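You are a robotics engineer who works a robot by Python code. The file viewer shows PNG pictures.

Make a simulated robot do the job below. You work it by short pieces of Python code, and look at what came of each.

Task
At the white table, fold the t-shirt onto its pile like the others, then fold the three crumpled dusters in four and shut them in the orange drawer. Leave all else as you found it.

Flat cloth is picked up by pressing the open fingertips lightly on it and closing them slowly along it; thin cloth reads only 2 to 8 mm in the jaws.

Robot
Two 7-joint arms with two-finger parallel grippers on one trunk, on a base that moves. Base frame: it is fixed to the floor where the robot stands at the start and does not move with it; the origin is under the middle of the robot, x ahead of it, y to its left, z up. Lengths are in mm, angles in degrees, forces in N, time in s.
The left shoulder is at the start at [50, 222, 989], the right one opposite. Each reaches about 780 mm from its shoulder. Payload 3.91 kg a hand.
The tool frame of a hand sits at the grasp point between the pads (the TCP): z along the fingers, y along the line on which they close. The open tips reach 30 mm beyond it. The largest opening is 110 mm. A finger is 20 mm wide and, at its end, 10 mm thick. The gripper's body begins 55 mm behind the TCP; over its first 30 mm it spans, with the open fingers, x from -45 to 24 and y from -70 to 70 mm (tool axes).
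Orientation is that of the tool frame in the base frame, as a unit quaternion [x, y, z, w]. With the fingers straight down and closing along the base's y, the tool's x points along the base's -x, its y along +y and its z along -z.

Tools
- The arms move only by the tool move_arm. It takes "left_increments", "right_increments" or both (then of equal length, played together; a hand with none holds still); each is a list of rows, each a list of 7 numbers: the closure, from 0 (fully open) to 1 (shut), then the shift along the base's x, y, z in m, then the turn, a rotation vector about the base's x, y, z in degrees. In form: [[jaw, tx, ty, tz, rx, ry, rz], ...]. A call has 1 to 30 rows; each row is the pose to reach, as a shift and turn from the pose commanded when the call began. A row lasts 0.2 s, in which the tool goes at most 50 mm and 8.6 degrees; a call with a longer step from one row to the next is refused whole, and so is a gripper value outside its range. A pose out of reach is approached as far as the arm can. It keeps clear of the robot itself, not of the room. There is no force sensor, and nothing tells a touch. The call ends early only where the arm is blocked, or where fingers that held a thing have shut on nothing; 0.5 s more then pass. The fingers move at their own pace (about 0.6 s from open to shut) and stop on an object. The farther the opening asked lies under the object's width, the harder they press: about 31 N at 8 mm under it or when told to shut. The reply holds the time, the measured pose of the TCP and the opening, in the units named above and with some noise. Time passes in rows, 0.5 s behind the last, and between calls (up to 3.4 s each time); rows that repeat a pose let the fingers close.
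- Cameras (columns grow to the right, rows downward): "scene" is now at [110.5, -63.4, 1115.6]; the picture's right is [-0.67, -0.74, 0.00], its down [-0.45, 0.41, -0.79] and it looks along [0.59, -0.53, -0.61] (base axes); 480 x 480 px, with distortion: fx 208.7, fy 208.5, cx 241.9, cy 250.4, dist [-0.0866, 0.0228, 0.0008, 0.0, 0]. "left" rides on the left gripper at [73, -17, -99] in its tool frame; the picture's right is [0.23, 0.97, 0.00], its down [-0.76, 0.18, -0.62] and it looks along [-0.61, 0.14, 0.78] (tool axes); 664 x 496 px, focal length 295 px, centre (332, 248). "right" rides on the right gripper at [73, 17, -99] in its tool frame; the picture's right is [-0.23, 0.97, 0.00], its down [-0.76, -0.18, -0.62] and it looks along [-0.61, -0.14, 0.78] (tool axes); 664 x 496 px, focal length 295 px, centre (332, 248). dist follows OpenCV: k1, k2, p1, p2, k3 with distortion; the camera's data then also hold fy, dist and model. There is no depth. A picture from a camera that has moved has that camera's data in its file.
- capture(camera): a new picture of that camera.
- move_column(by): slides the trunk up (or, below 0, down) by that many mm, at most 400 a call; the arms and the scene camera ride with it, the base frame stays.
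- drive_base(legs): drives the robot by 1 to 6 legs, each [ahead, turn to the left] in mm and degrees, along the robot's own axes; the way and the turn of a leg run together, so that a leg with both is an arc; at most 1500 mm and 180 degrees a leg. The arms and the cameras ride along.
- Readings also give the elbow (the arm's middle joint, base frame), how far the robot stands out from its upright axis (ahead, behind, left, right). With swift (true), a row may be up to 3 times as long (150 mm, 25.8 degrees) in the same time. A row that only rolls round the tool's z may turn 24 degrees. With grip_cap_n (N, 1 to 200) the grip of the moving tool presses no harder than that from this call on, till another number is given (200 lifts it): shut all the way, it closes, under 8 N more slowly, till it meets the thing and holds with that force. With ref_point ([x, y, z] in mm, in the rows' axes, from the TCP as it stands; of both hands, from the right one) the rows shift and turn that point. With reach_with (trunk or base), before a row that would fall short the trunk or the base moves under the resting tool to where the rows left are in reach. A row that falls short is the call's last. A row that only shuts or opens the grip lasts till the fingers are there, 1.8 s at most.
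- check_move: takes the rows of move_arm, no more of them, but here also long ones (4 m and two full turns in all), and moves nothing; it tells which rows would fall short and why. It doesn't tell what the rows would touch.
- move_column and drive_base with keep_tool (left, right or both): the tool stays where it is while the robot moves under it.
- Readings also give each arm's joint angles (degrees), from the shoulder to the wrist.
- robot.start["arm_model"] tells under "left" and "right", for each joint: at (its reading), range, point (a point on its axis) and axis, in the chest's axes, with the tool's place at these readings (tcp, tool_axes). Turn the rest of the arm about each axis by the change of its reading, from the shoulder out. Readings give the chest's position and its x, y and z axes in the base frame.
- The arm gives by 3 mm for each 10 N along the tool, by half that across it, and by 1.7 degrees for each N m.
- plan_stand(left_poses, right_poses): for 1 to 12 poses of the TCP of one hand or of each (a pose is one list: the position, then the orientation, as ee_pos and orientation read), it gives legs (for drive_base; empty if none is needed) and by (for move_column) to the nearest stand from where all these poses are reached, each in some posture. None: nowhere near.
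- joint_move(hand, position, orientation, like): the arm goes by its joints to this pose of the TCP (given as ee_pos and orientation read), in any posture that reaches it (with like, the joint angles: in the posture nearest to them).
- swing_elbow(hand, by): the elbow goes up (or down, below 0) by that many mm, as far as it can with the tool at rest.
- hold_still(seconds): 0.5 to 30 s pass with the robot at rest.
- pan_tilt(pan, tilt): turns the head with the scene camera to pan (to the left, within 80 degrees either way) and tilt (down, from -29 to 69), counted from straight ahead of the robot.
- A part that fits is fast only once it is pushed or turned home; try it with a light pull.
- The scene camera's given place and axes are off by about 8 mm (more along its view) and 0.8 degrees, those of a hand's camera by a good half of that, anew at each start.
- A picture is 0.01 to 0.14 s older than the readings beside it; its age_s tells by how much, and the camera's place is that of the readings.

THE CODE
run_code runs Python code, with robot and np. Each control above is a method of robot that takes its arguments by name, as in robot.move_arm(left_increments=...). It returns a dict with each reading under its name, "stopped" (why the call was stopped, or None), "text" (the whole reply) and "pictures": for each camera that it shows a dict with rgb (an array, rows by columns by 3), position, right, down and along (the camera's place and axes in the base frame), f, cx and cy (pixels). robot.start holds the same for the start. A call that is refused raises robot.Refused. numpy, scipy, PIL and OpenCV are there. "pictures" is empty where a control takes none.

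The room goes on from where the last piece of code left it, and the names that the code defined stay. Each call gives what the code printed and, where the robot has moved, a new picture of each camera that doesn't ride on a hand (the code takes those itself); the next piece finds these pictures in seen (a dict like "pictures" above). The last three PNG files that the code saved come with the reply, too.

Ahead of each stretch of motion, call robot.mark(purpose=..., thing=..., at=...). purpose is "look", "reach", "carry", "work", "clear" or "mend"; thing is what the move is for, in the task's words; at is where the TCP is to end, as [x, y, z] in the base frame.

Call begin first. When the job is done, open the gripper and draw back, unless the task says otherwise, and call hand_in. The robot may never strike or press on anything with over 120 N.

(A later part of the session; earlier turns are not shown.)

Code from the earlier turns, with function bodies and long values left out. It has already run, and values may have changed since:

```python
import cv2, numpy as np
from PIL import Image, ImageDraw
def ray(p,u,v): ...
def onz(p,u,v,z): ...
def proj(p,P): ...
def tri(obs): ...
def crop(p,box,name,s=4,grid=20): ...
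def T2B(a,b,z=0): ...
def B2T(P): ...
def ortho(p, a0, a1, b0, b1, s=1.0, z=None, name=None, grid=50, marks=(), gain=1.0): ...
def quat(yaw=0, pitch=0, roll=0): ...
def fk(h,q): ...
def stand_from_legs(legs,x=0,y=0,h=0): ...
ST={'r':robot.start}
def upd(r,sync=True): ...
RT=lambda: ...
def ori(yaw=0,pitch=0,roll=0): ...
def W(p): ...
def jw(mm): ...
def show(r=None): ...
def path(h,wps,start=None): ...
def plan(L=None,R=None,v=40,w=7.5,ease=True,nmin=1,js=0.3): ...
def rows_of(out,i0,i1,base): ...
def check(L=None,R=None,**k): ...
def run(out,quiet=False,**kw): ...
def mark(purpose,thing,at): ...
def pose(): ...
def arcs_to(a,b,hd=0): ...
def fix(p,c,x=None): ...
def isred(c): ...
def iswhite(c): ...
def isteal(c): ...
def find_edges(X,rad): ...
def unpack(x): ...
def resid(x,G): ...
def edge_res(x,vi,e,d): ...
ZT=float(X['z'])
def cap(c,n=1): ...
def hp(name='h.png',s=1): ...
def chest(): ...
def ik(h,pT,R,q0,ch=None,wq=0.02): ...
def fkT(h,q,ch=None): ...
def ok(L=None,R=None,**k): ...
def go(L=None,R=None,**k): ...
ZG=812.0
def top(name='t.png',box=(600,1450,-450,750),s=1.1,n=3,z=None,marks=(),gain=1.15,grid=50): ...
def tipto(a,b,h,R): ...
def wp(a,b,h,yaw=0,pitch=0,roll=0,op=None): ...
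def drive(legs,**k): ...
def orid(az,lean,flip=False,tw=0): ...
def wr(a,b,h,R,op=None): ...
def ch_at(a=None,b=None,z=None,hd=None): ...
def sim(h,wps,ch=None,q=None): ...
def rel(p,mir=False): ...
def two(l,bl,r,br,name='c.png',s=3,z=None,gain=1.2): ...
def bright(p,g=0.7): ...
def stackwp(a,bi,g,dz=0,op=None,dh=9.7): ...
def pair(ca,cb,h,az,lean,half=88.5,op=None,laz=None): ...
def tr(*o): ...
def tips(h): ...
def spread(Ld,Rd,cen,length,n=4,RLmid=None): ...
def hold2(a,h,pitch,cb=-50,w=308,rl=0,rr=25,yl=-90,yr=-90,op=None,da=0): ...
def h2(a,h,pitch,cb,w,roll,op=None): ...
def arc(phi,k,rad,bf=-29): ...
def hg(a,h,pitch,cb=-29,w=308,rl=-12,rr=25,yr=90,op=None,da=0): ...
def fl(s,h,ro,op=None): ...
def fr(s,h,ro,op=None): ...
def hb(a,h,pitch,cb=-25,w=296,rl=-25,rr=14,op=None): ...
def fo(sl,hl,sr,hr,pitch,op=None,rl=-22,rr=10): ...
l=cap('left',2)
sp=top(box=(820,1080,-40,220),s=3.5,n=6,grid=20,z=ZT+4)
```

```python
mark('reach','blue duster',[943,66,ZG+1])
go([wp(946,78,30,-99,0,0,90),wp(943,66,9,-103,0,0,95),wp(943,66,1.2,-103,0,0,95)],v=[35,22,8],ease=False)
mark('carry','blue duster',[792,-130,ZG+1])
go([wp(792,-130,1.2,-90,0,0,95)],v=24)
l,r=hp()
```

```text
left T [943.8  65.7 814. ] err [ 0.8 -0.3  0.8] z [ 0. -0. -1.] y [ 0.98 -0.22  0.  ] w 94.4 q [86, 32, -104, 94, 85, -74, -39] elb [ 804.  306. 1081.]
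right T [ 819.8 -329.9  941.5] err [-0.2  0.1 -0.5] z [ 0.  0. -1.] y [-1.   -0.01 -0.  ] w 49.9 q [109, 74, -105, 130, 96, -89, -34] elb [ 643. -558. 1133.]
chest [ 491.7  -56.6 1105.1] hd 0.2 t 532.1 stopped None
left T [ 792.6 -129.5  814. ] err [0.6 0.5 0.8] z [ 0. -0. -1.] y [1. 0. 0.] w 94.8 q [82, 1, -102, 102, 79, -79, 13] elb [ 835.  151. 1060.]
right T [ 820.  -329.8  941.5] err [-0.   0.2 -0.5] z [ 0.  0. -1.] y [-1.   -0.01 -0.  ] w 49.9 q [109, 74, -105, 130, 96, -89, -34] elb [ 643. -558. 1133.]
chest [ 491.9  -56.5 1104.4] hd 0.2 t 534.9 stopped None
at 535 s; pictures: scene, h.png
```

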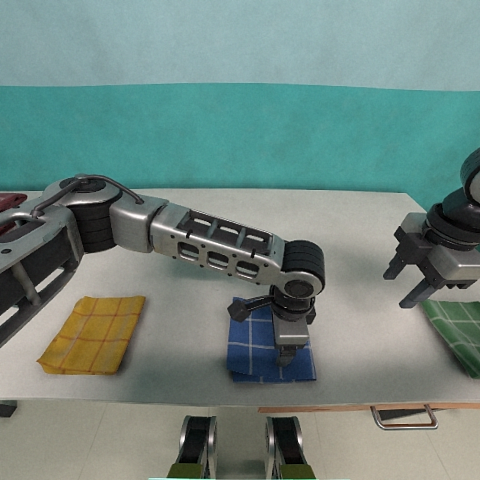

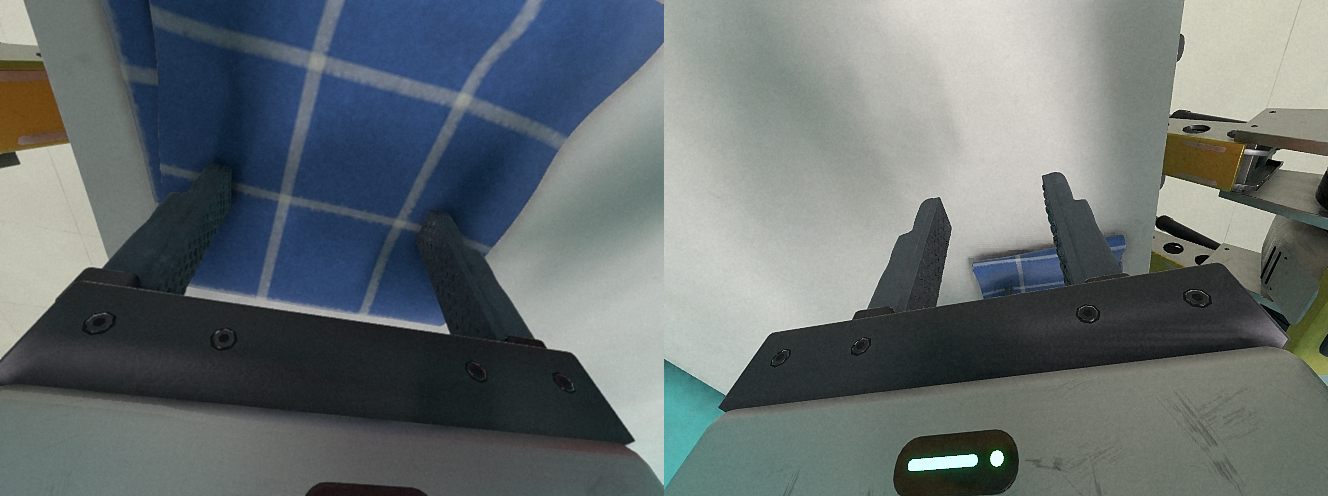

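```python
mark('clear','blue duster',[830,150,ZG+120])
go([wp(792,-128,30,-90,0,0,95),wp(805,-40,95,-60,0,0,75),wp(830,150,120,0,0,0,52)],v=[20,40,42])
spA=cap('scene',8)
crop(spA,(240,380,480,480),'s.png',5)
ortho(spA,660,960,-450,400,1.5,name='t.png',gain=1.15)
r=ST['r']; print({k:v for k,v in r.items() if k not in('pictures','text')})
```

```text
left T [830.2 150.2 931.5] err [ 0.2  0.2 -0.5] z [-0.   -0.01 -1.  ] y [ 0.    1.   -0.01] w 53.4 q [94, 60, -91, 129, 94, -90, 69] elb [ 708.  413. 1117.]
right T [ 819.9 -330.   941.3] err [-0.1  0.  -0.7] z [ 0.  0. -1.] y [-1.   -0.01 -0.  ] w 49.9 q [109, 74, -105, 130, 96, -89, -34] elb [ 643. -558. 1133.]
chest [ 492.1  -56.6 1104.5] hd 0.2 t 538.4 stopped None
{'stopped': None, 'time_s': 538.4, 'left_ee_pos': [827.8, -163.1, 931.5], 'left_orientation': [0.187, 0.982, -0.003, -0.001], 'left_width': 53.4, 'left_joint angles': [94.3, 59.6, -91.1, 128.7, 93.5, -90.4, 68.7], 'left_elbow': [810.0, 126.0, 1117.0], 'right_ee_pos': [643.0, -606.4, 941.3], 'right_orientation': [-0.567, 0.824, -0.001, 0.001], 'right_width': 49.9, 'right_joint angles': [108.9, 73.6, -104.7, 130.3, 96.1, -89.1, -34.3], 'right_elbow': [395.0, -754.0, 1133.0], "left joints allow a turn about the tool's z of": [240.0, -100.0], 'trunk travel left (down, up)': [-346.0, 137.0], 'robot x, y, heading': [434.6, -234.3, -21.1], 'stands out': [380.0, 290.0, 530.0, 570.0], 'chest position': [437.5, -232.2, 1104.5], 'chest axes': [[0.9322, -0.3618, 0.0], [0.3618, 0.9322, 0.0], [0.0, 0.0, 1.0]], 'head pan, tilt': [-0.1, 45.1]}
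at 538 s; pictures: scene, s.png, t.png
```

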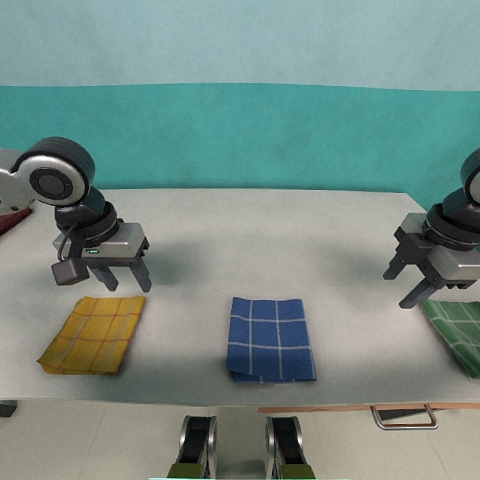

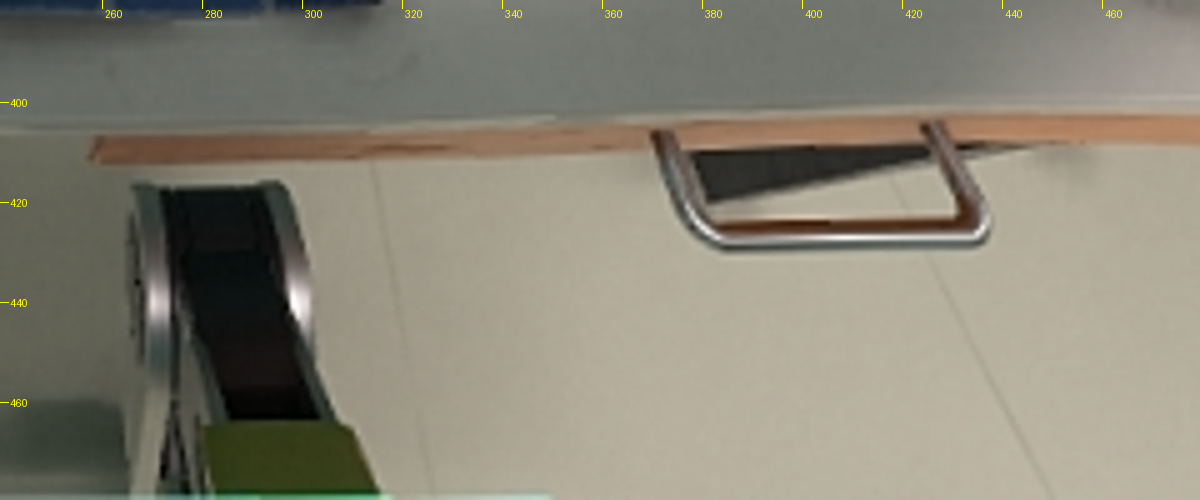

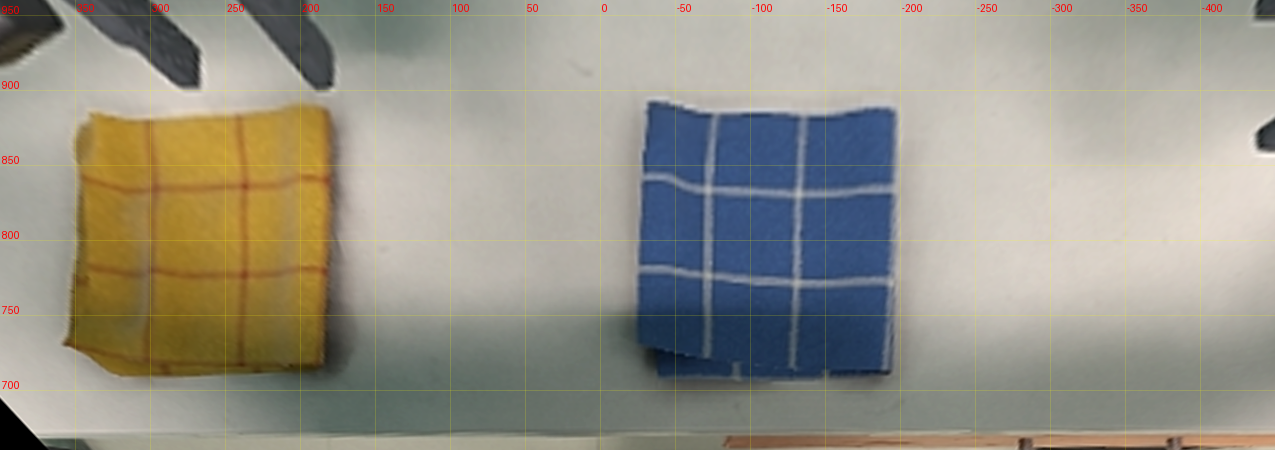

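```python
for px in [(405,427),(372,406),(426,404)]:
    print([np.round(B2T(onz(spA,*px,z))) for z in (680,700,720)])
print(np.round(B2T(onz(spA,258,412,636))))
def tp(a,b,z,R,op=None): return (np.array([a,b,z],float),R,op)
HZ=645-782
for ch in [ch_at(230,-125,1103,0),ch_at(230,-125,1040,0)]:
    print('---')
    q=sim('right',[wp(560,-400,130,90,0,0),tp(560,-392,800,ori(90,35,0)),tp(590,-392,730,ori(90,45,0)),tp(622,-392,698,ori(90,45,0)),tp(500,-392,698,ori(90,45,0)),tp(372,-392,698,ori(90,45,0))],ch=ch)
    q=sim('right',[wp(400,-420,60,60,20,0),wp(600,-300,80,0,5,0),wp(795,-185,0,0,0,0),wp(795,-185,200,0,0,0),wp(555,-305,HZ+175,0,0,0),wp(555,-475,HZ+5,0,0,-15),wp(790,-490,0,0,0,0),wp(790,-490,200,0,0,0),wp(555,-660,HZ+175,0,0,0),wp(555,-495,HZ+5,0,0,15)],ch=ch,q=q)
    q=sim('left',[wp(570,80,120,0,0,0),wp(795,185,0,0,0,0),wp(795,185,200,0,0,0),wp(555,-115,HZ+175,0,0,0),wp(555,-275,HZ+5,0,0,0),wp(555,-275,HZ+5,0,0,15)],ch=ch)
```

```text
[array([ 643., -393.,  680.]), array([ 642., -380.,  700.]), array([ 641., -368.,  720.])]
[array([ 680., -339.,  680.]), array([ 677., -328.,  700.]), array([ 675., -317.,  720.])]
[array([ 681., -462.,  680.]), array([ 678., -447.,  700.]), array([ 676., -431.,  720.])]
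[678. -94. 636.]
---
right [ 560. -400.  942.] [ 109   73 -105  129   97  -89  -34] err 0.0 elb [ 381. -626. 1133.] wr [ 560. -400. 1132.]
right [ 560. -392.  800.] [  78   78 -120  142   15  -61   -1] err 0.0 elb [ 353. -635. 1077.] wr [ 451. -392.  956.]
right [ 590. -392.  730.] [  63   67 -121  126  -12  -59   18] err 0.0 elb [ 392. -615. 1036.] wr [ 456. -392.  864.]
right [ 622. -392.  698.] [  62   61 -119  116  -11  -54   20] err 0.0 elb [ 416. -600. 1020.] wr [ 488. -392.  832.]
right [ 500. -392.  698.] [  50   68 -127  129  -31  -68   28] err 0.0 elb [ 369. -617. 1013.] wr [ 366. -392.  832.]
right [ 372. -392.  698.] [  32   67 -136  131  -54  -85   35] err 0.0 elb [ 336. -616.  986.] wr [ 238. -392.  832.]
right [ 390. -420.  870.] [ -14  140  -59  144 -119  -14  169] err 83.2 elb [ 342. -553. 1310.] wr [ 371. -530. 1024.]
right [ 597. -300.  892.] [-35 147   5 127 -14  15 172] err 80.1 elb [ 441. -508. 1296.] wr [ 569. -405. 1058.]
right [ 795. -185.  812.] [-66 147  33  95 -18  19 172] err 153.3 elb [ 520. -500. 1192.] wr [ 694. -366. 1003.]
right [ 795. -185. 1012.] [-57 147  44  84 -21  45 172] err 148.0 elb [ 503. -498. 1233.] wr [ 741. -360. 1146.]
right [ 555. -305.  850.] [-42 147   3 131 -15  10 172] err 76.8 elb [ 461. -509. 1277.] wr [ 542. -406. 1020.]
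right [ 555. -467.  679.] [-66 147   1 116  63 -24  87] err 44.7 elb [ 516. -509. 1186.] wr [ 546. -445.  906.]
right [ 790. -490.  812.] [-66 147  19  71 138 -44   7] err 30.9 elb [ 519. -504. 1189.] wr [ 749. -492. 1015.]
right [ 790. -490. 1012.] [-57 147  36  55 132 -82   5] err 0.0 elb [ 503. -500. 1230.] wr [ 790. -490. 1202.]
right [ 555. -660.  850.] [-58  83  50  96  85 -82   1] err 0.0 elb [ 270. -645. 1081.] wr [ 555. -660. 1040.]
right [ 555. -503.  679.] [-66 126   0 103 143 -14 -13] err 24.1 elb [ 448. -588. 1156.] wr [ 540. -552.  885.]
left [570.  80. 932.] [ 95  59 -91 128  94 -91  69] err 0.0 elb [ 449.  342. 1116.] wr [ 570.   80. 1122.]
left [795. 185. 812.] [ 81  38 -95  58  89 -78  20] err 0.0 elb [ 524.  264. 1063.] wr [ 795.  185. 1002.]
left [ 795.  185. 1012.] [ 101   38  -91   58   94 -100   20] err 0.0 elb [ 522.  265. 1151.] wr [ 795.  185. 1202.]
left [ 555. -115.  850.] [ 81  19 -93 114  79 -88  96] err 0.0 elb [ 564.  173. 1055.] wr [ 555. -115. 1040.]
left [ 555. -275.  680.] [  61  -16 -106   64   67  -72   87] err 0.0 elb [524.  -4. 964.] wr [ 555. -275.  870.]
left [ 555. -283.  679.] [ 49 -23 -90  52  47 -91  79] err 14.8 elb [480. -37. 928.] wr [ 550. -311.  867.]
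---
right [ 560. -400.  942.] [116  72 -99 127 106 -98 -35] err 0.0 elb [ 383. -623. 1087.] wr [ 560. -400. 1132.]
right [ 560. -392.  800.] [  80   84 -104  144   39  -63  -17] err 19.8 elb [ 330. -641. 1026.] wr [ 475. -401.  955.]
right [ 590. -392.  730.] [  64   76 -110  137   -1  -60    5] err 0.0 elb [ 359. -631.  994.] wr [ 456. -392.  864.]
right [ 622. -392.  698.] [  63   69 -110  127   -1  -57    7] err 0.0 elb [ 385. -619.  978.] wr [ 488. -392.  832.]
right [ 500. -392.  698.] [  50   79 -119  142  -26  -67   17] err 0.0 elb [ 332. -636.  984.] wr [ 366. -392.  832.]
right [ 372. -392.  698.] [  29   79 -133  144  -59  -82   28] err 1.8 elb [ 304. -636.  970.] wr [ 236. -393.  830.]
right [ 390. -420.  870.] [  -4  147  -73  144 -133  -31  172] err 100.4 elb [ 304. -525. 1278.] wr [ 335. -554.  992.]
right [ 597. -300.  892.] [-23 147   4 127 -13  26 172] err 84.3 elb [ 396. -508. 1263.] wr [ 571. -408. 1056.]
right [ 795. -185.  812.] [-66 147  38  90 -20  28 172] err 142.6 elb [ 521. -499. 1130.] wr [ 719. -361.  971.]
right [ 795. -185. 1012.] [-50 147  45  82 -21  51 172] err 154.4 elb [ 487. -497. 1194.] wr [ 737. -363. 1141.]
right [ 555. -305.  850.] [-27 147   0 133 -14  21 172] err 80.7 elb [ 412. -509. 1253.] wr [ 544. -409. 1017.]
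right [ 555. -467.  679.] [-59 147 -11 114 -27   3 172] err 62.7 elb [ 502. -512. 1151.] wr [ 546. -503.  866.]
right [ 790. -490.  812.] [-66 147  22  59 -32  60 172] err 24.2 elb [ 519. -503. 1126.] wr [ 780. -517. 1002.]
right [ 790. -490. 1012.] [-55 147  40  44 -46  92 172] err 29.2 elb [ 500. -498. 1174.] wr [ 787. -518. 1200.]
right [ 555. -660.  850.] [-11 128 -29  97 -48  52 166] err 0.0 elb [ 331. -589. 1207.] wr [ 555. -660. 1040.]
right [ 555. -503.  679.] [-55 126  -3 106 -41  23 172] err 0.0 elb [ 433. -590. 1122.] wr [ 555. -552.  863.]
left [570.  80. 932.] [102  58 -86 126 104 -98  69] err 0.0 elb [ 450.  339. 1078.] wr [ 570.   80. 1122.]
left [795. 185. 812.] [ 88  40 -95  62  91 -84  22] err 0.0 elb [ 521.  272. 1030.] wr [ 795.  185. 1002.]
left [ 795.  185. 1012.] [ 108   34  -91   50   96 -106   17] err 0.0 elb [ 526.  247. 1119.] wr [ 795.  185. 1202.]
left [ 555. -115.  850.] [ 92  19 -92 115  91 -88  97] err 0.0 elb [ 568.  173. 1050.] wr [ 555. -115. 1040.]
left [ 555. -275.  680.] [  73  -15 -106   74   77  -74   93] err 0.0 elb [548.   2. 951.] wr [ 555. -275.  870.]
left [ 555. -283.  679.] [ 57 -23 -90  59  56 -99  83] err 8.1 elb [504. -37. 896.] wr [ 553. -320.  865.]
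at 538 s; pictures: none, as the robot has not moved
```

```python
ps=robot.start['pictures']
print(list(ps.keys()))
s0=ps['scene']
Image.fromarray(s0['rgb']).resize((960,960),Image.BICUBIC).save('s.png')
Image.fromarray(np.hstack([ps[k]['rgb'] for k in ('left','right') if k in ps])).save('h.png') if 'left' in ps else None
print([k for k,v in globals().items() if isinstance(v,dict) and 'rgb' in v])
```

```text
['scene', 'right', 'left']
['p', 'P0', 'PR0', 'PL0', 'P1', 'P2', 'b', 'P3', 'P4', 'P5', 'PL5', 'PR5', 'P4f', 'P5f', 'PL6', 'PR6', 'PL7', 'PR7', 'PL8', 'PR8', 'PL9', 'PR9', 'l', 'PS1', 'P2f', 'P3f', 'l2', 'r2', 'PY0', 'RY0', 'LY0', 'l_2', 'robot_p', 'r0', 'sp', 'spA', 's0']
at 538 s; pictures: s.png, h.png
```

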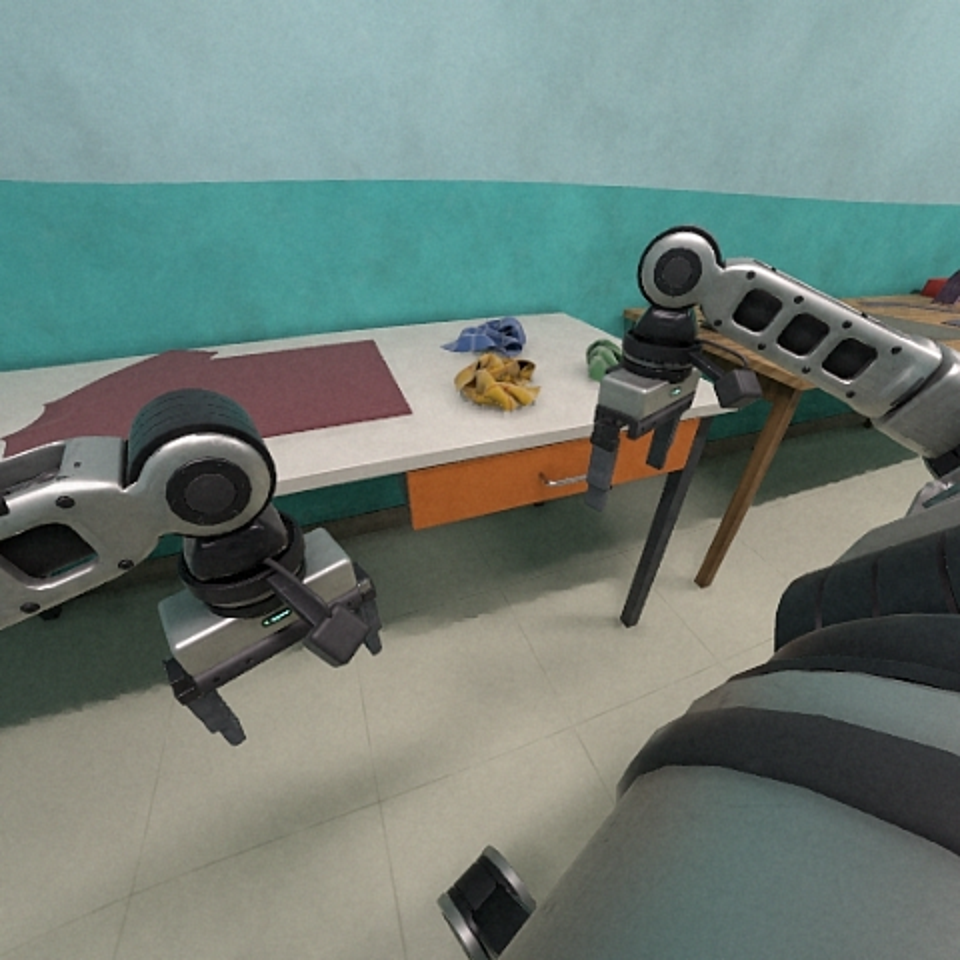

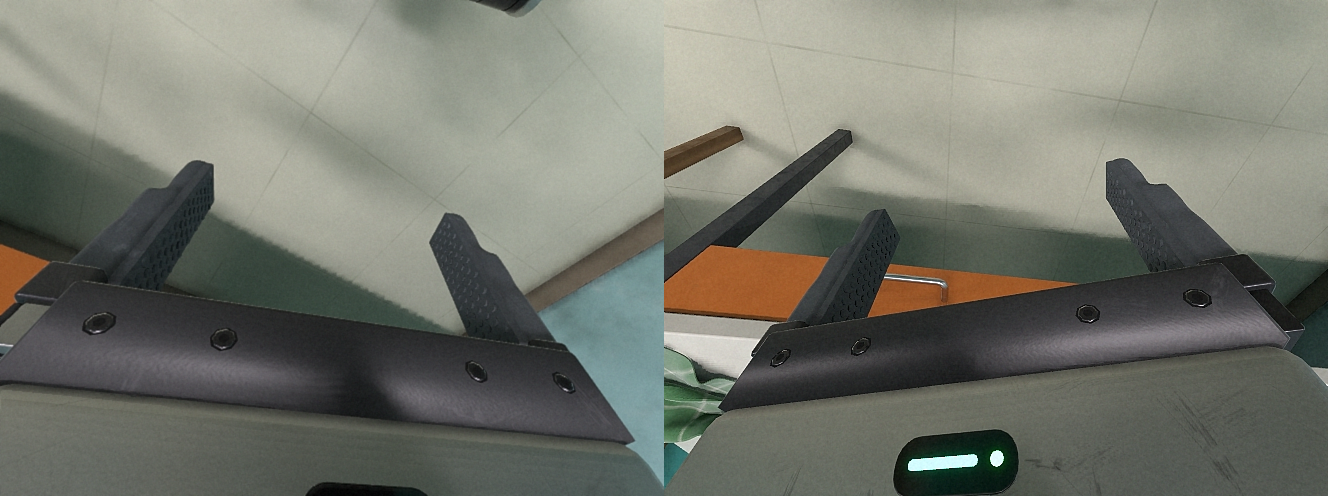

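```python
mark('reach','orange drawer',[558,-408,942])
drive([[-138,33],[-138,-33.2]])
spB=cap('scene',8)
Image.fromarray(spB['rgb']).resize((960,960),Image.BICUBIC).save('s.png')
l,r=hp()
```

```text
left T [568.   69.8 931.8] err [0. 0. 0.] z [-0. -0. -1.] y [ 0.02  1.   -0.  ] w 53.4 q [94, 60, -91, 129, 94, -91, 69] elb [ 448.  334. 1117.]
right T [ 552.8 -410.9  941.3] err [0. 0. 0.] z [ 0. -0. -1.] y [-1.    0.01 -0.  ] w 49.9 q [109, 74, -105, 130, 96, -89, -34] elb [ 373. -637. 1133.]
chest [ 227.8 -133.9 1104.5] hd -0.4 t 542.0 stopped None
at 542 s; pictures: scene, s.png, h.png
```

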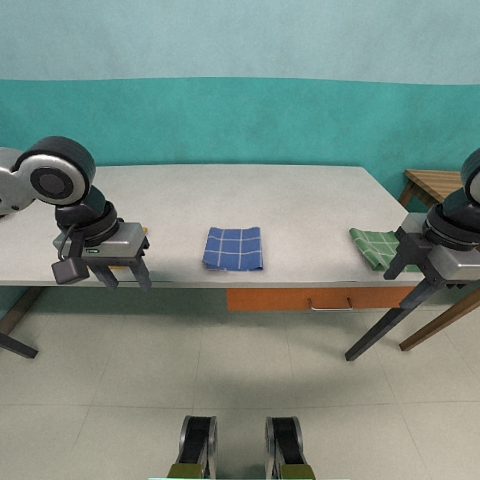

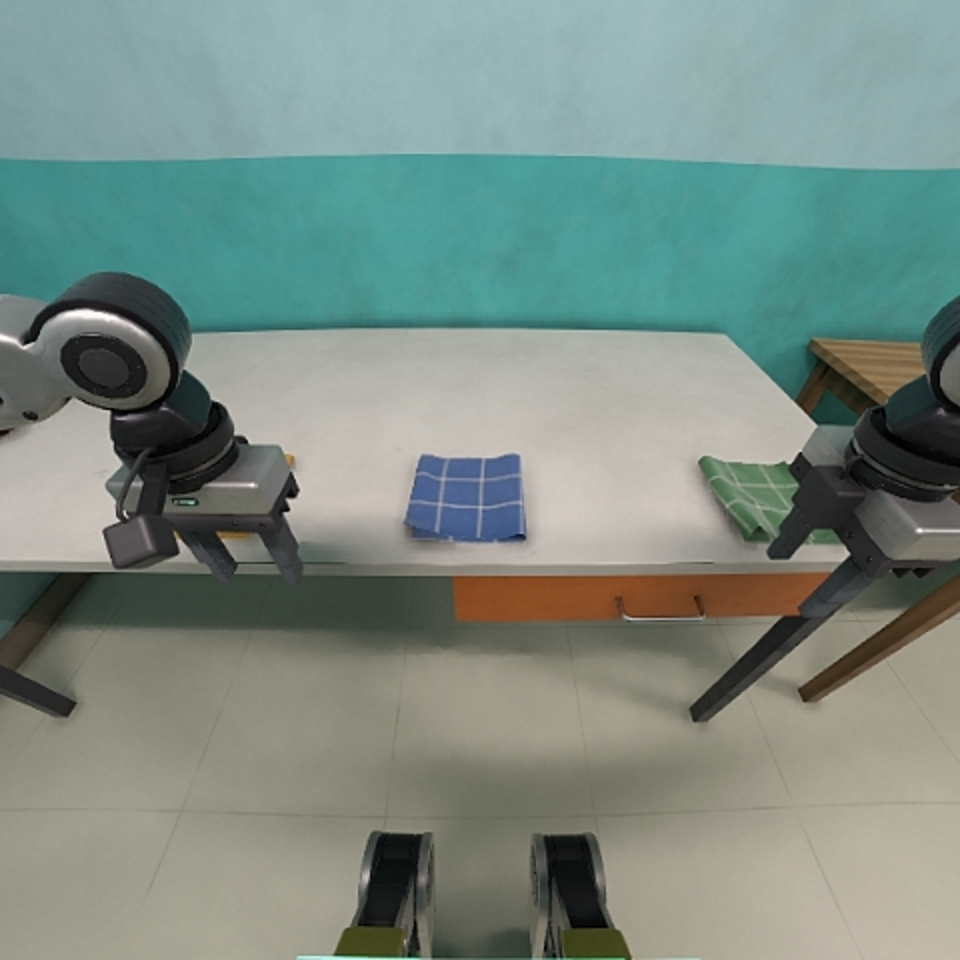

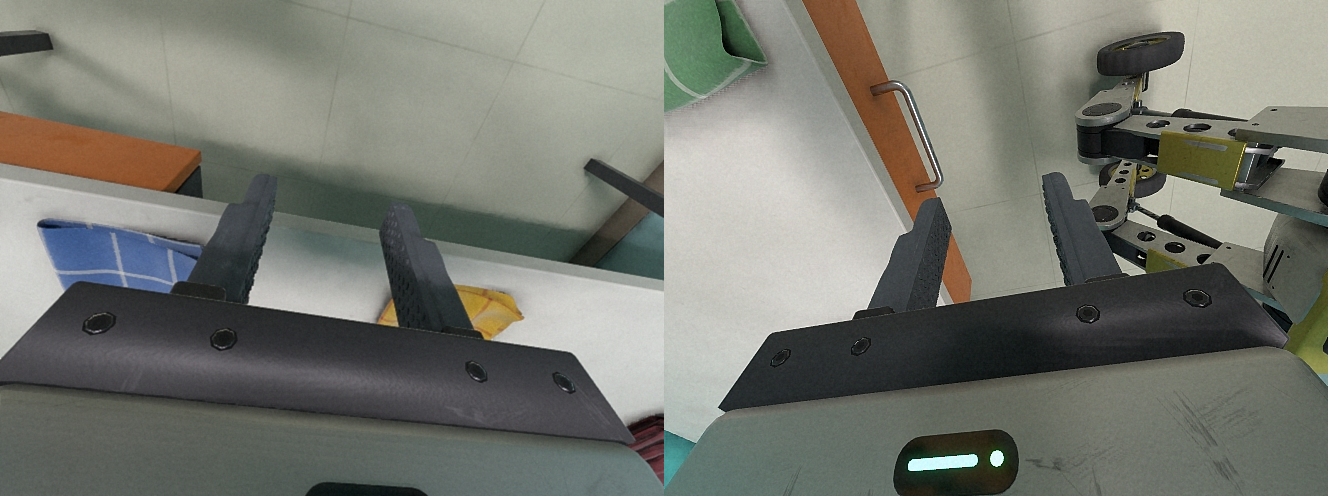

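```python
r=cap('right',3)
crop(r,(180,50,320,220),'a.png',6); crop(spB,(290,280,370,325),'b.png',12)
```

```text
at 542 s; pictures: a.png, b.png
```

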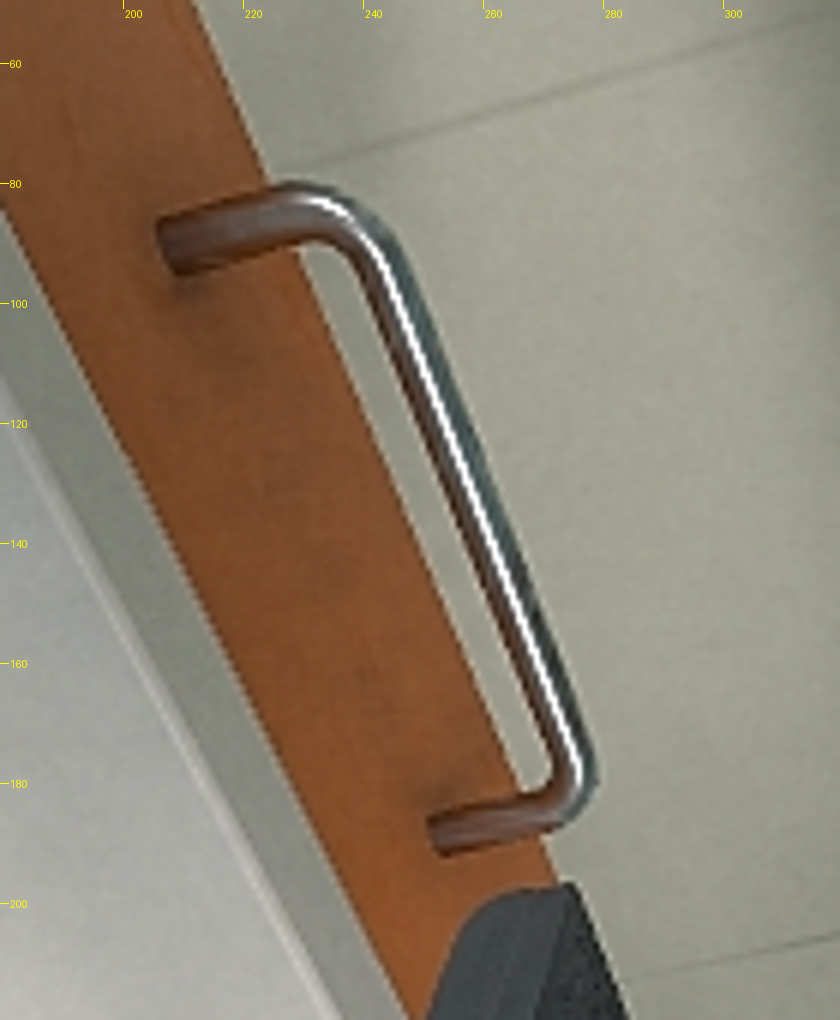

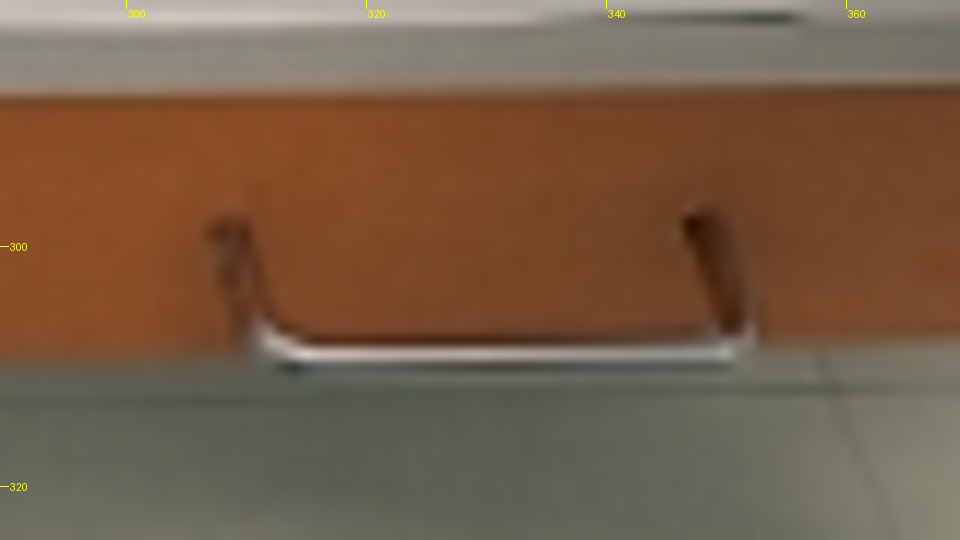

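```python
tr((r,208,90),(spB,348,298.5),(spA,426,404))
tr((r,252.5,188.5),(spB,308.5,299),(spA,372,406))
tr((r,239,88),(spB,350.5,308),(spA,435.5,425))
tr((r,275,182),(spB,312,308),(spA,381.5,425.5))
tr((r,239,88),(spB,350.5,308))
tr((r,275,182),(spB,312,308))
l=cap('left',2)
tr((l,201,163),(spB,228,310.5),(spA,258,412))
tr((r,414,112),(spB,283,417))
```

```text
[ 679. -454.  -93.] [[0.0, -0.0], [0.3, -0.2], [-0.4, 0.2]]
[ 679. -333.  -93.] [[0.4, 0.1], [0.3, -0.1], [-0.4, -0.2]]
[ 645. -448.  -89.] [[-0.0, 0.2], [0.4, -0.1], [-0.6, 0.1]]
[ 646. -336.  -89.] [[0.1, 0.6], [0.8, 0.2], [-0.9, -0.4]]
[ 646. -448.  -91.] [[-0.1, 0.1], [0.0, 0.1]]
[ 647. -335.  -92.] [[-0.5, 0.3], [0.1, 0.3]]
[ 682.  -92. -150.] [[-1.8, -8.4], [-0.5, -2.3], [-0.8, -2.0]]
[ 416. -279. -407.] [[-4.7, 4.2], [2.3, 3.8]]
at 542 s; pictures: none, as the robot has not moved
```

```python
mark('reach','orange drawer',[632,-395,699])
Rw=[tp(578,-400,810,ori(90,22,0),42),tp(588,-396,745,ori(90,45,0),36),tp(605,-395,722,ori(90,50,0),34)]
sim('right',Rw)
go(None,Rw,v=[42,35,25])
r=cap('right',2); Image.fromarray(r['rgb']).resize((1328,992),Image.BICUBIC).save('a.png')
for b_ in (-350,-395,-440): print(proj(r,T2B(642,b_,691)[None] if np.ndim(T2B(642,b_,691))==1 else T2B(642,b_,691)))
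```

```text
right [ 578. -400.  810.] [  86   73 -115  135   45  -63  -16] err 0.0 elb [ 377. -637. 1089.] wr [ 507. -400.  986.]
right [ 588. -396.  745.] [  64   68 -118  129   -9  -60   15] err 0.0 elb [ 385. -627. 1039.] wr [ 454. -396.  879.]
right [ 605. -395.  722.] [  59   63 -118  122  -18  -60   22] err 0.0 elb [ 397. -616. 1020.] wr [ 459. -395.  844.]
left T [567.5  69.4 932.1] err [-0.5 -0.4  0.3] z [-0. -0. -1.] y [ 0.02  1.   -0.  ] w 53.4 q [94, 60, -91, 129, 94, -91, 69] elb [ 449.  333. 1117.]
right T [ 603.8 -395.1  722.4] err [-1.2 -0.1  0.4] z [ 0.76 -0.   -0.64] y [-0.64 -0.   -0.76] w 33.9 q [61, 63, -120, 122, -18, -60, 22] elb [ 400. -614. 1022.]
chest [ 227.2 -134.1 1104.1] hd -0.4 t 544.4 stopped None
[[344.52 248.36]]
[[328.54 187.27]]
[[306.28 102.2 ]]
at 544 s; pictures: scene, a.png
```

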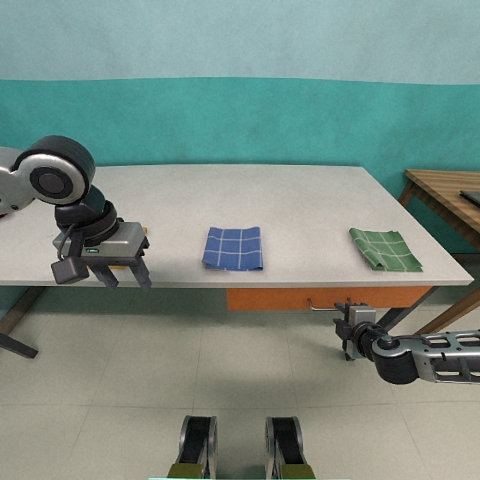

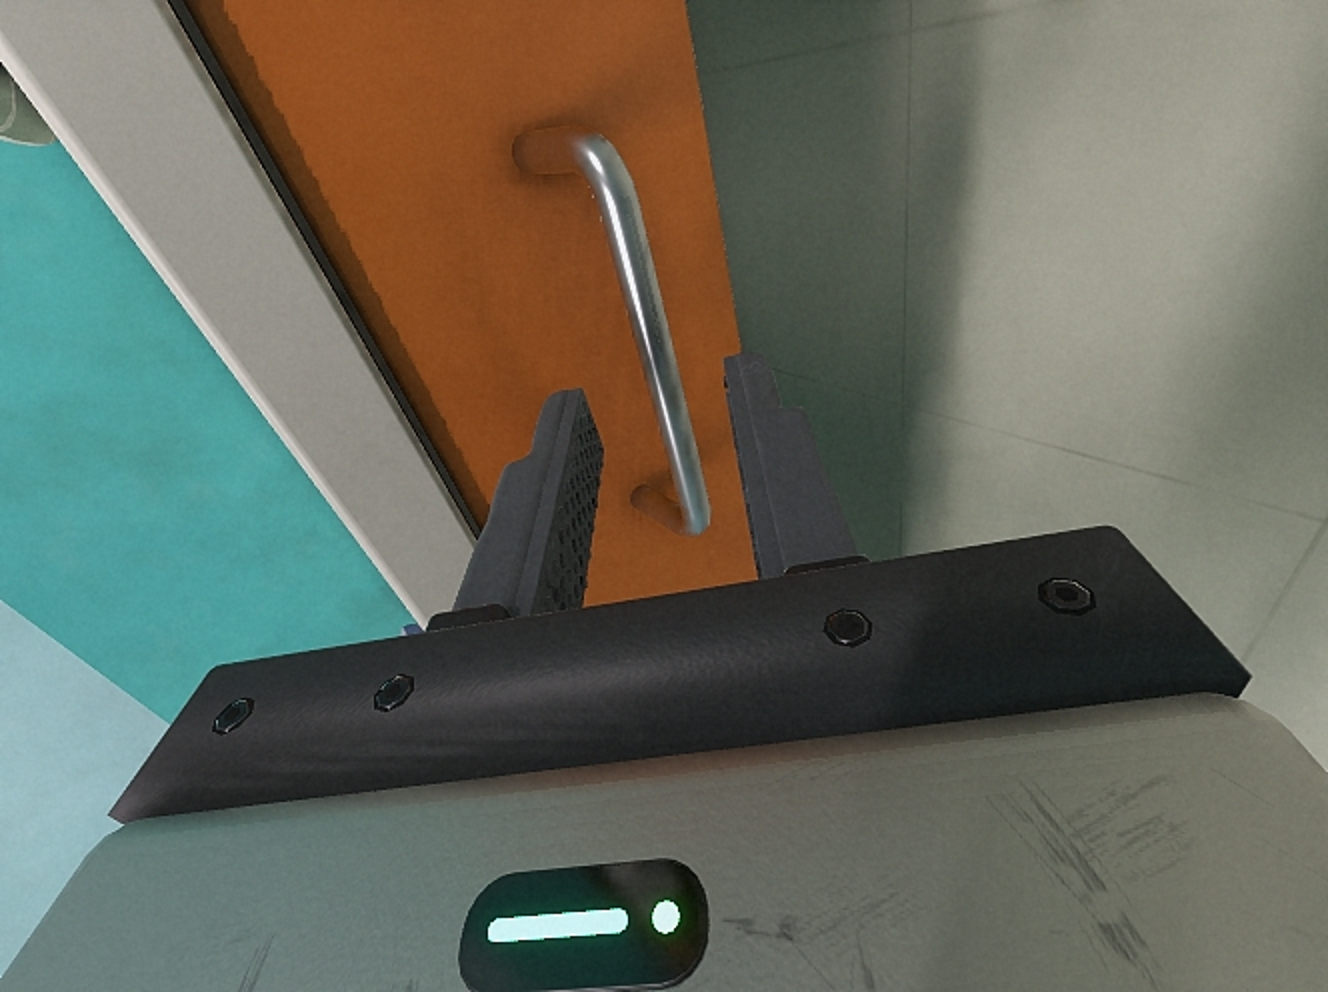

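```python
R50=ori(90,50,0)
ok(None,[tp(631,-395,698,R50,34),tp(375,-395,698,R50,34)],v=25)
go(None,[tp(631.5,-395,697.8,R50,34)],v=15,ease=False,quiet=True)
go(None,[tp(631.5,-395,697.8,R50,0)],js=0.12,ease=False)
mark('work','orange drawer',[471,-395,698])
go(None,[tp(471,-395,697.8,R50,0)],v=20)
sp=cap('scene',4); crop(sp,(180,230,480,430),'s.png',4)
r=cap('right',2); Image.fromarray(r['rgb']).save('a.png')
```

```text
left T [567.6  69.5 932. ] err [-0.4 -0.3  0.2] z [-0. -0. -1.] y [ 0.02  1.   -0.  ] w 53.4 q [94, 60, -91, 129, 94, -91, 69] elb [ 449.  333. 1117.]
right T [ 632.1 -395.3  699.1] err [ 0.6 -0.3  1.3] z [ 0.77 -0.   -0.64] y [-0.64 -0.01 -0.77] w 9.8 q [61, 58, -120, 113, -18, -57, 25] elb [ 419. -601. 1011.]
chest [ 227.2 -133.8 1104. ] hd -0.4 t 546.8 stopped None
left T [567.6  69.4 932. ] err [-0.4 -0.4  0.2] z [-0. -0. -1.] y [ 0.02  1.   -0.  ] w 53.4 q [94, 60, -91, 129, 94, -91, 69] elb [ 449.  333. 1117.]
right T [ 472.  -396.2  699.5] err [ 1.  -1.2  1.7] z [ 0.77 -0.01 -0.63] y [-0.63 -0.   -0.77] w 9.8 q [40, 66, -125, 128, -43, -75, 30] elb [ 352. -624.  995.]
chest [ 227.1 -134.  1104. ] hd -0.4 t 549.2 stopped None
at 549 s; pictures: scene, s.png, a.png
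```

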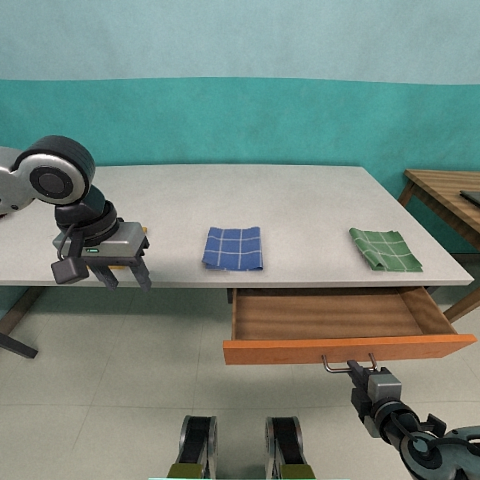

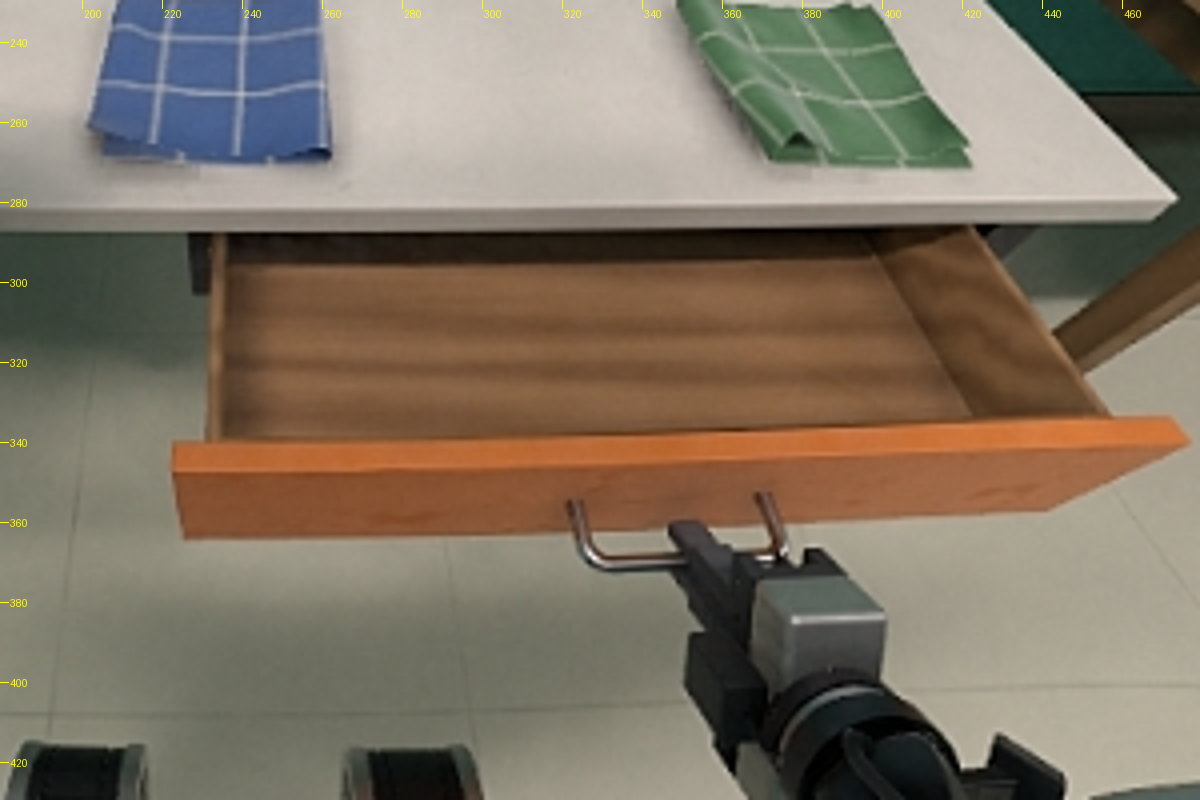

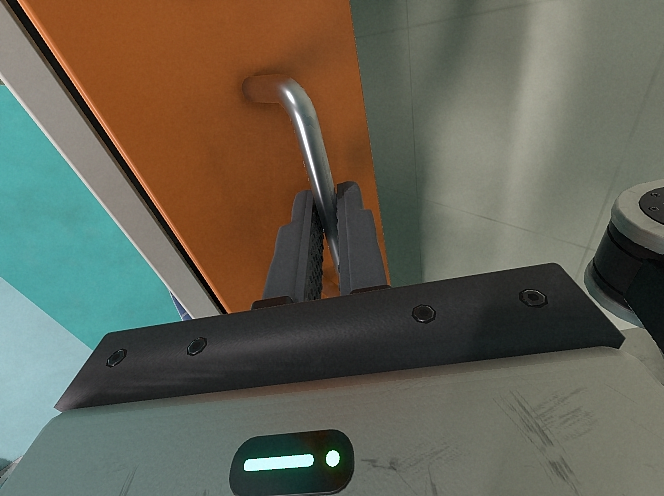

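```python
sp=cap('scene',8); spC=sp
im=Image.fromarray(np.clip(sp['rgb'].astype(float)*1.8,0,255).astype(np.uint8)); 
q=dict(sp); q['rgb']=np.array(im); crop(q,(340,270,480,370),'s.png',9); crop(q,(200,270,320,370),'a.png',9)
for z in (640,648,656):
    print(z,[np.round(B2T(onz(sp,*px,z))) for px in [(237,296),(398.5,293.5),(423,333),(236,338)]])
for z in (725,735,745,750):
    print(z,[np.round(B2T(onz(sp,*px,z))) for px in [(233,288),(232.5,339),(422,286.5),(456,333),(222.5,340),(222.5,347),(472,333.5),(477,339.5)]])
l=cap('left',3); Image.fromarray(l['rgb']).save('b.png')
```

```text
640 [array([ 721., -122.,  640.]), array([ 724., -669.,  640.]), array([ 586., -672.,  640.]), array([ 584., -121.,  640.])]
648 [array([ 716., -122.,  648.]), array([ 719., -661.,  648.]), array([ 583., -664.,  648.]), array([ 580., -121.,  648.])]
656 [array([ 710., -122.,  656.]), array([ 714., -654.,  656.]), array([ 579., -657.,  656.]), array([ 577., -121.,  656.])]
725 [array([ 692., -112.,  725.]), array([ 547., -114.,  725.]), array([ 692., -679.,  725.]), array([ 549., -680.,  725.]), array([544., -91., 725.]), array([528., -92., 725.]), array([ 547., -722.,  725.]), array([ 532., -722.,  725.])]
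735 [array([ 685., -112.,  735.]), array([ 543., -115.,  735.]), array([ 685., -668.,  735.]), array([ 544., -669.,  735.]), array([540., -92., 735.]), array([524., -93., 735.]), array([ 543., -710.,  735.]), array([ 528., -710.,  735.])]
745 [array([ 678., -112.,  745.]), array([ 539., -115.,  745.]), array([ 678., -656.,  745.]), array([ 540., -658.,  745.]), array([536., -92., 745.]), array([521., -93., 745.]), array([ 539., -698.,  745.]), array([ 524., -698.,  745.])]
750 [array([ 675., -113.,  750.]), array([ 537., -115.,  750.]), array([ 675., -651.,  750.]), array([ 538., -652.,  750.]), array([534., -93., 750.]), array([519., -94., 750.]), array([ 537., -692.,  750.]), array([ 522., -692.,  750.])]
at 549 s; pictures: s.png, a.png, b.png
```

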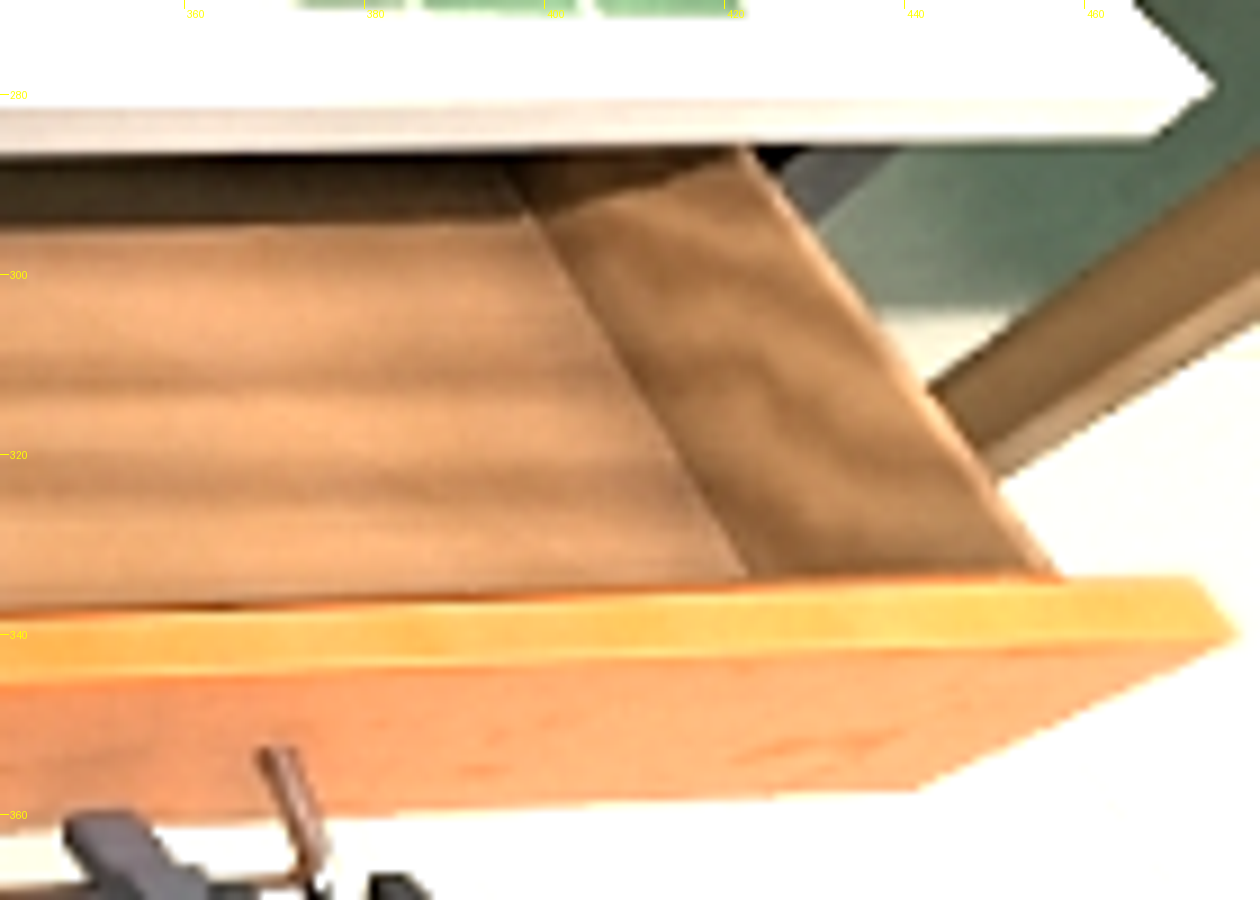

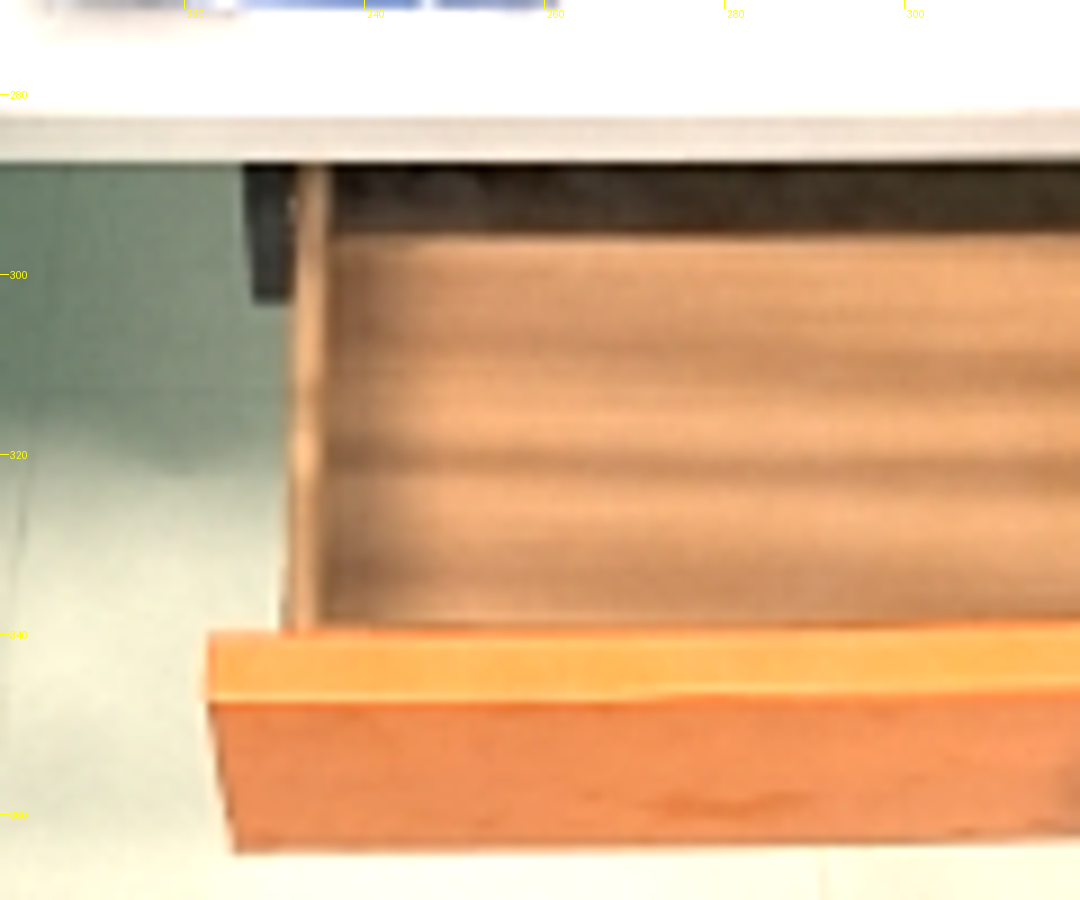

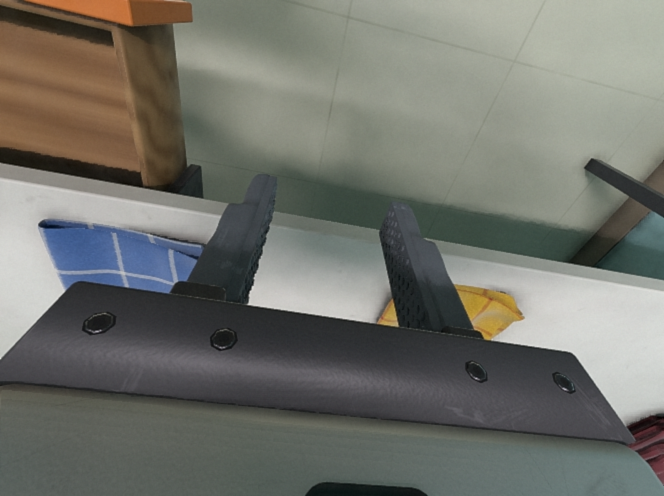

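```python
mark('work','orange drawer',[389,-395,698])
for a_ in (451,430,409,389):
    rr=go(None,[tp(a_,-395.5,698.5,R50,0)],v=11,ease=False,quiet=True)
    e=B2T(np.array(rr['right_ee_pos']))-[a_,-395.5,698.5]; print(a_,e.round(1),rr['right_width'])
    if e[0]>4: break
show()
sp=cap('scene',8); spD=sp; crop(bright(sp,1.3) if isinstance(bright(sp,1.3),dict) else sp,(180,230,480,480),'s.png',4)
l=cap('left',3); Image.fromarray(l['rgb']).save('b.png')
```

```text
451 [ 0.6 -0.7  1.1] 9.8
430 [ 0.9 -0.9  1.1] 9.8
409 [ 0.6 -1.   1.2] 9.8
389 [ 0.9 -1.1  1.2] 9.8
left T [567.7  69.3 932.1] err [-0.4 -0.5  0.3] z [-0. -0. -1.] y [ 0.02  1.   -0.  ] w 53.4 q [94, 60, -91, 129, 94, -91, 69] elb [ 449.  333. 1117.]
right T [ 389.9 -396.6  699.7] err [ 0.9 -1.1  1.2] z [ 0.77 -0.01 -0.64] y [-0.64 -0.   -0.77] w 9.8 q [24, 67, -124, 129, -57, -84, 33] elb [ 317. -624.  980.]
chest [ 227.3 -134.  1104.4] hd -0.4 t 552.2 stopped None
at 552 s; pictures: scene, s.png, b.png
```

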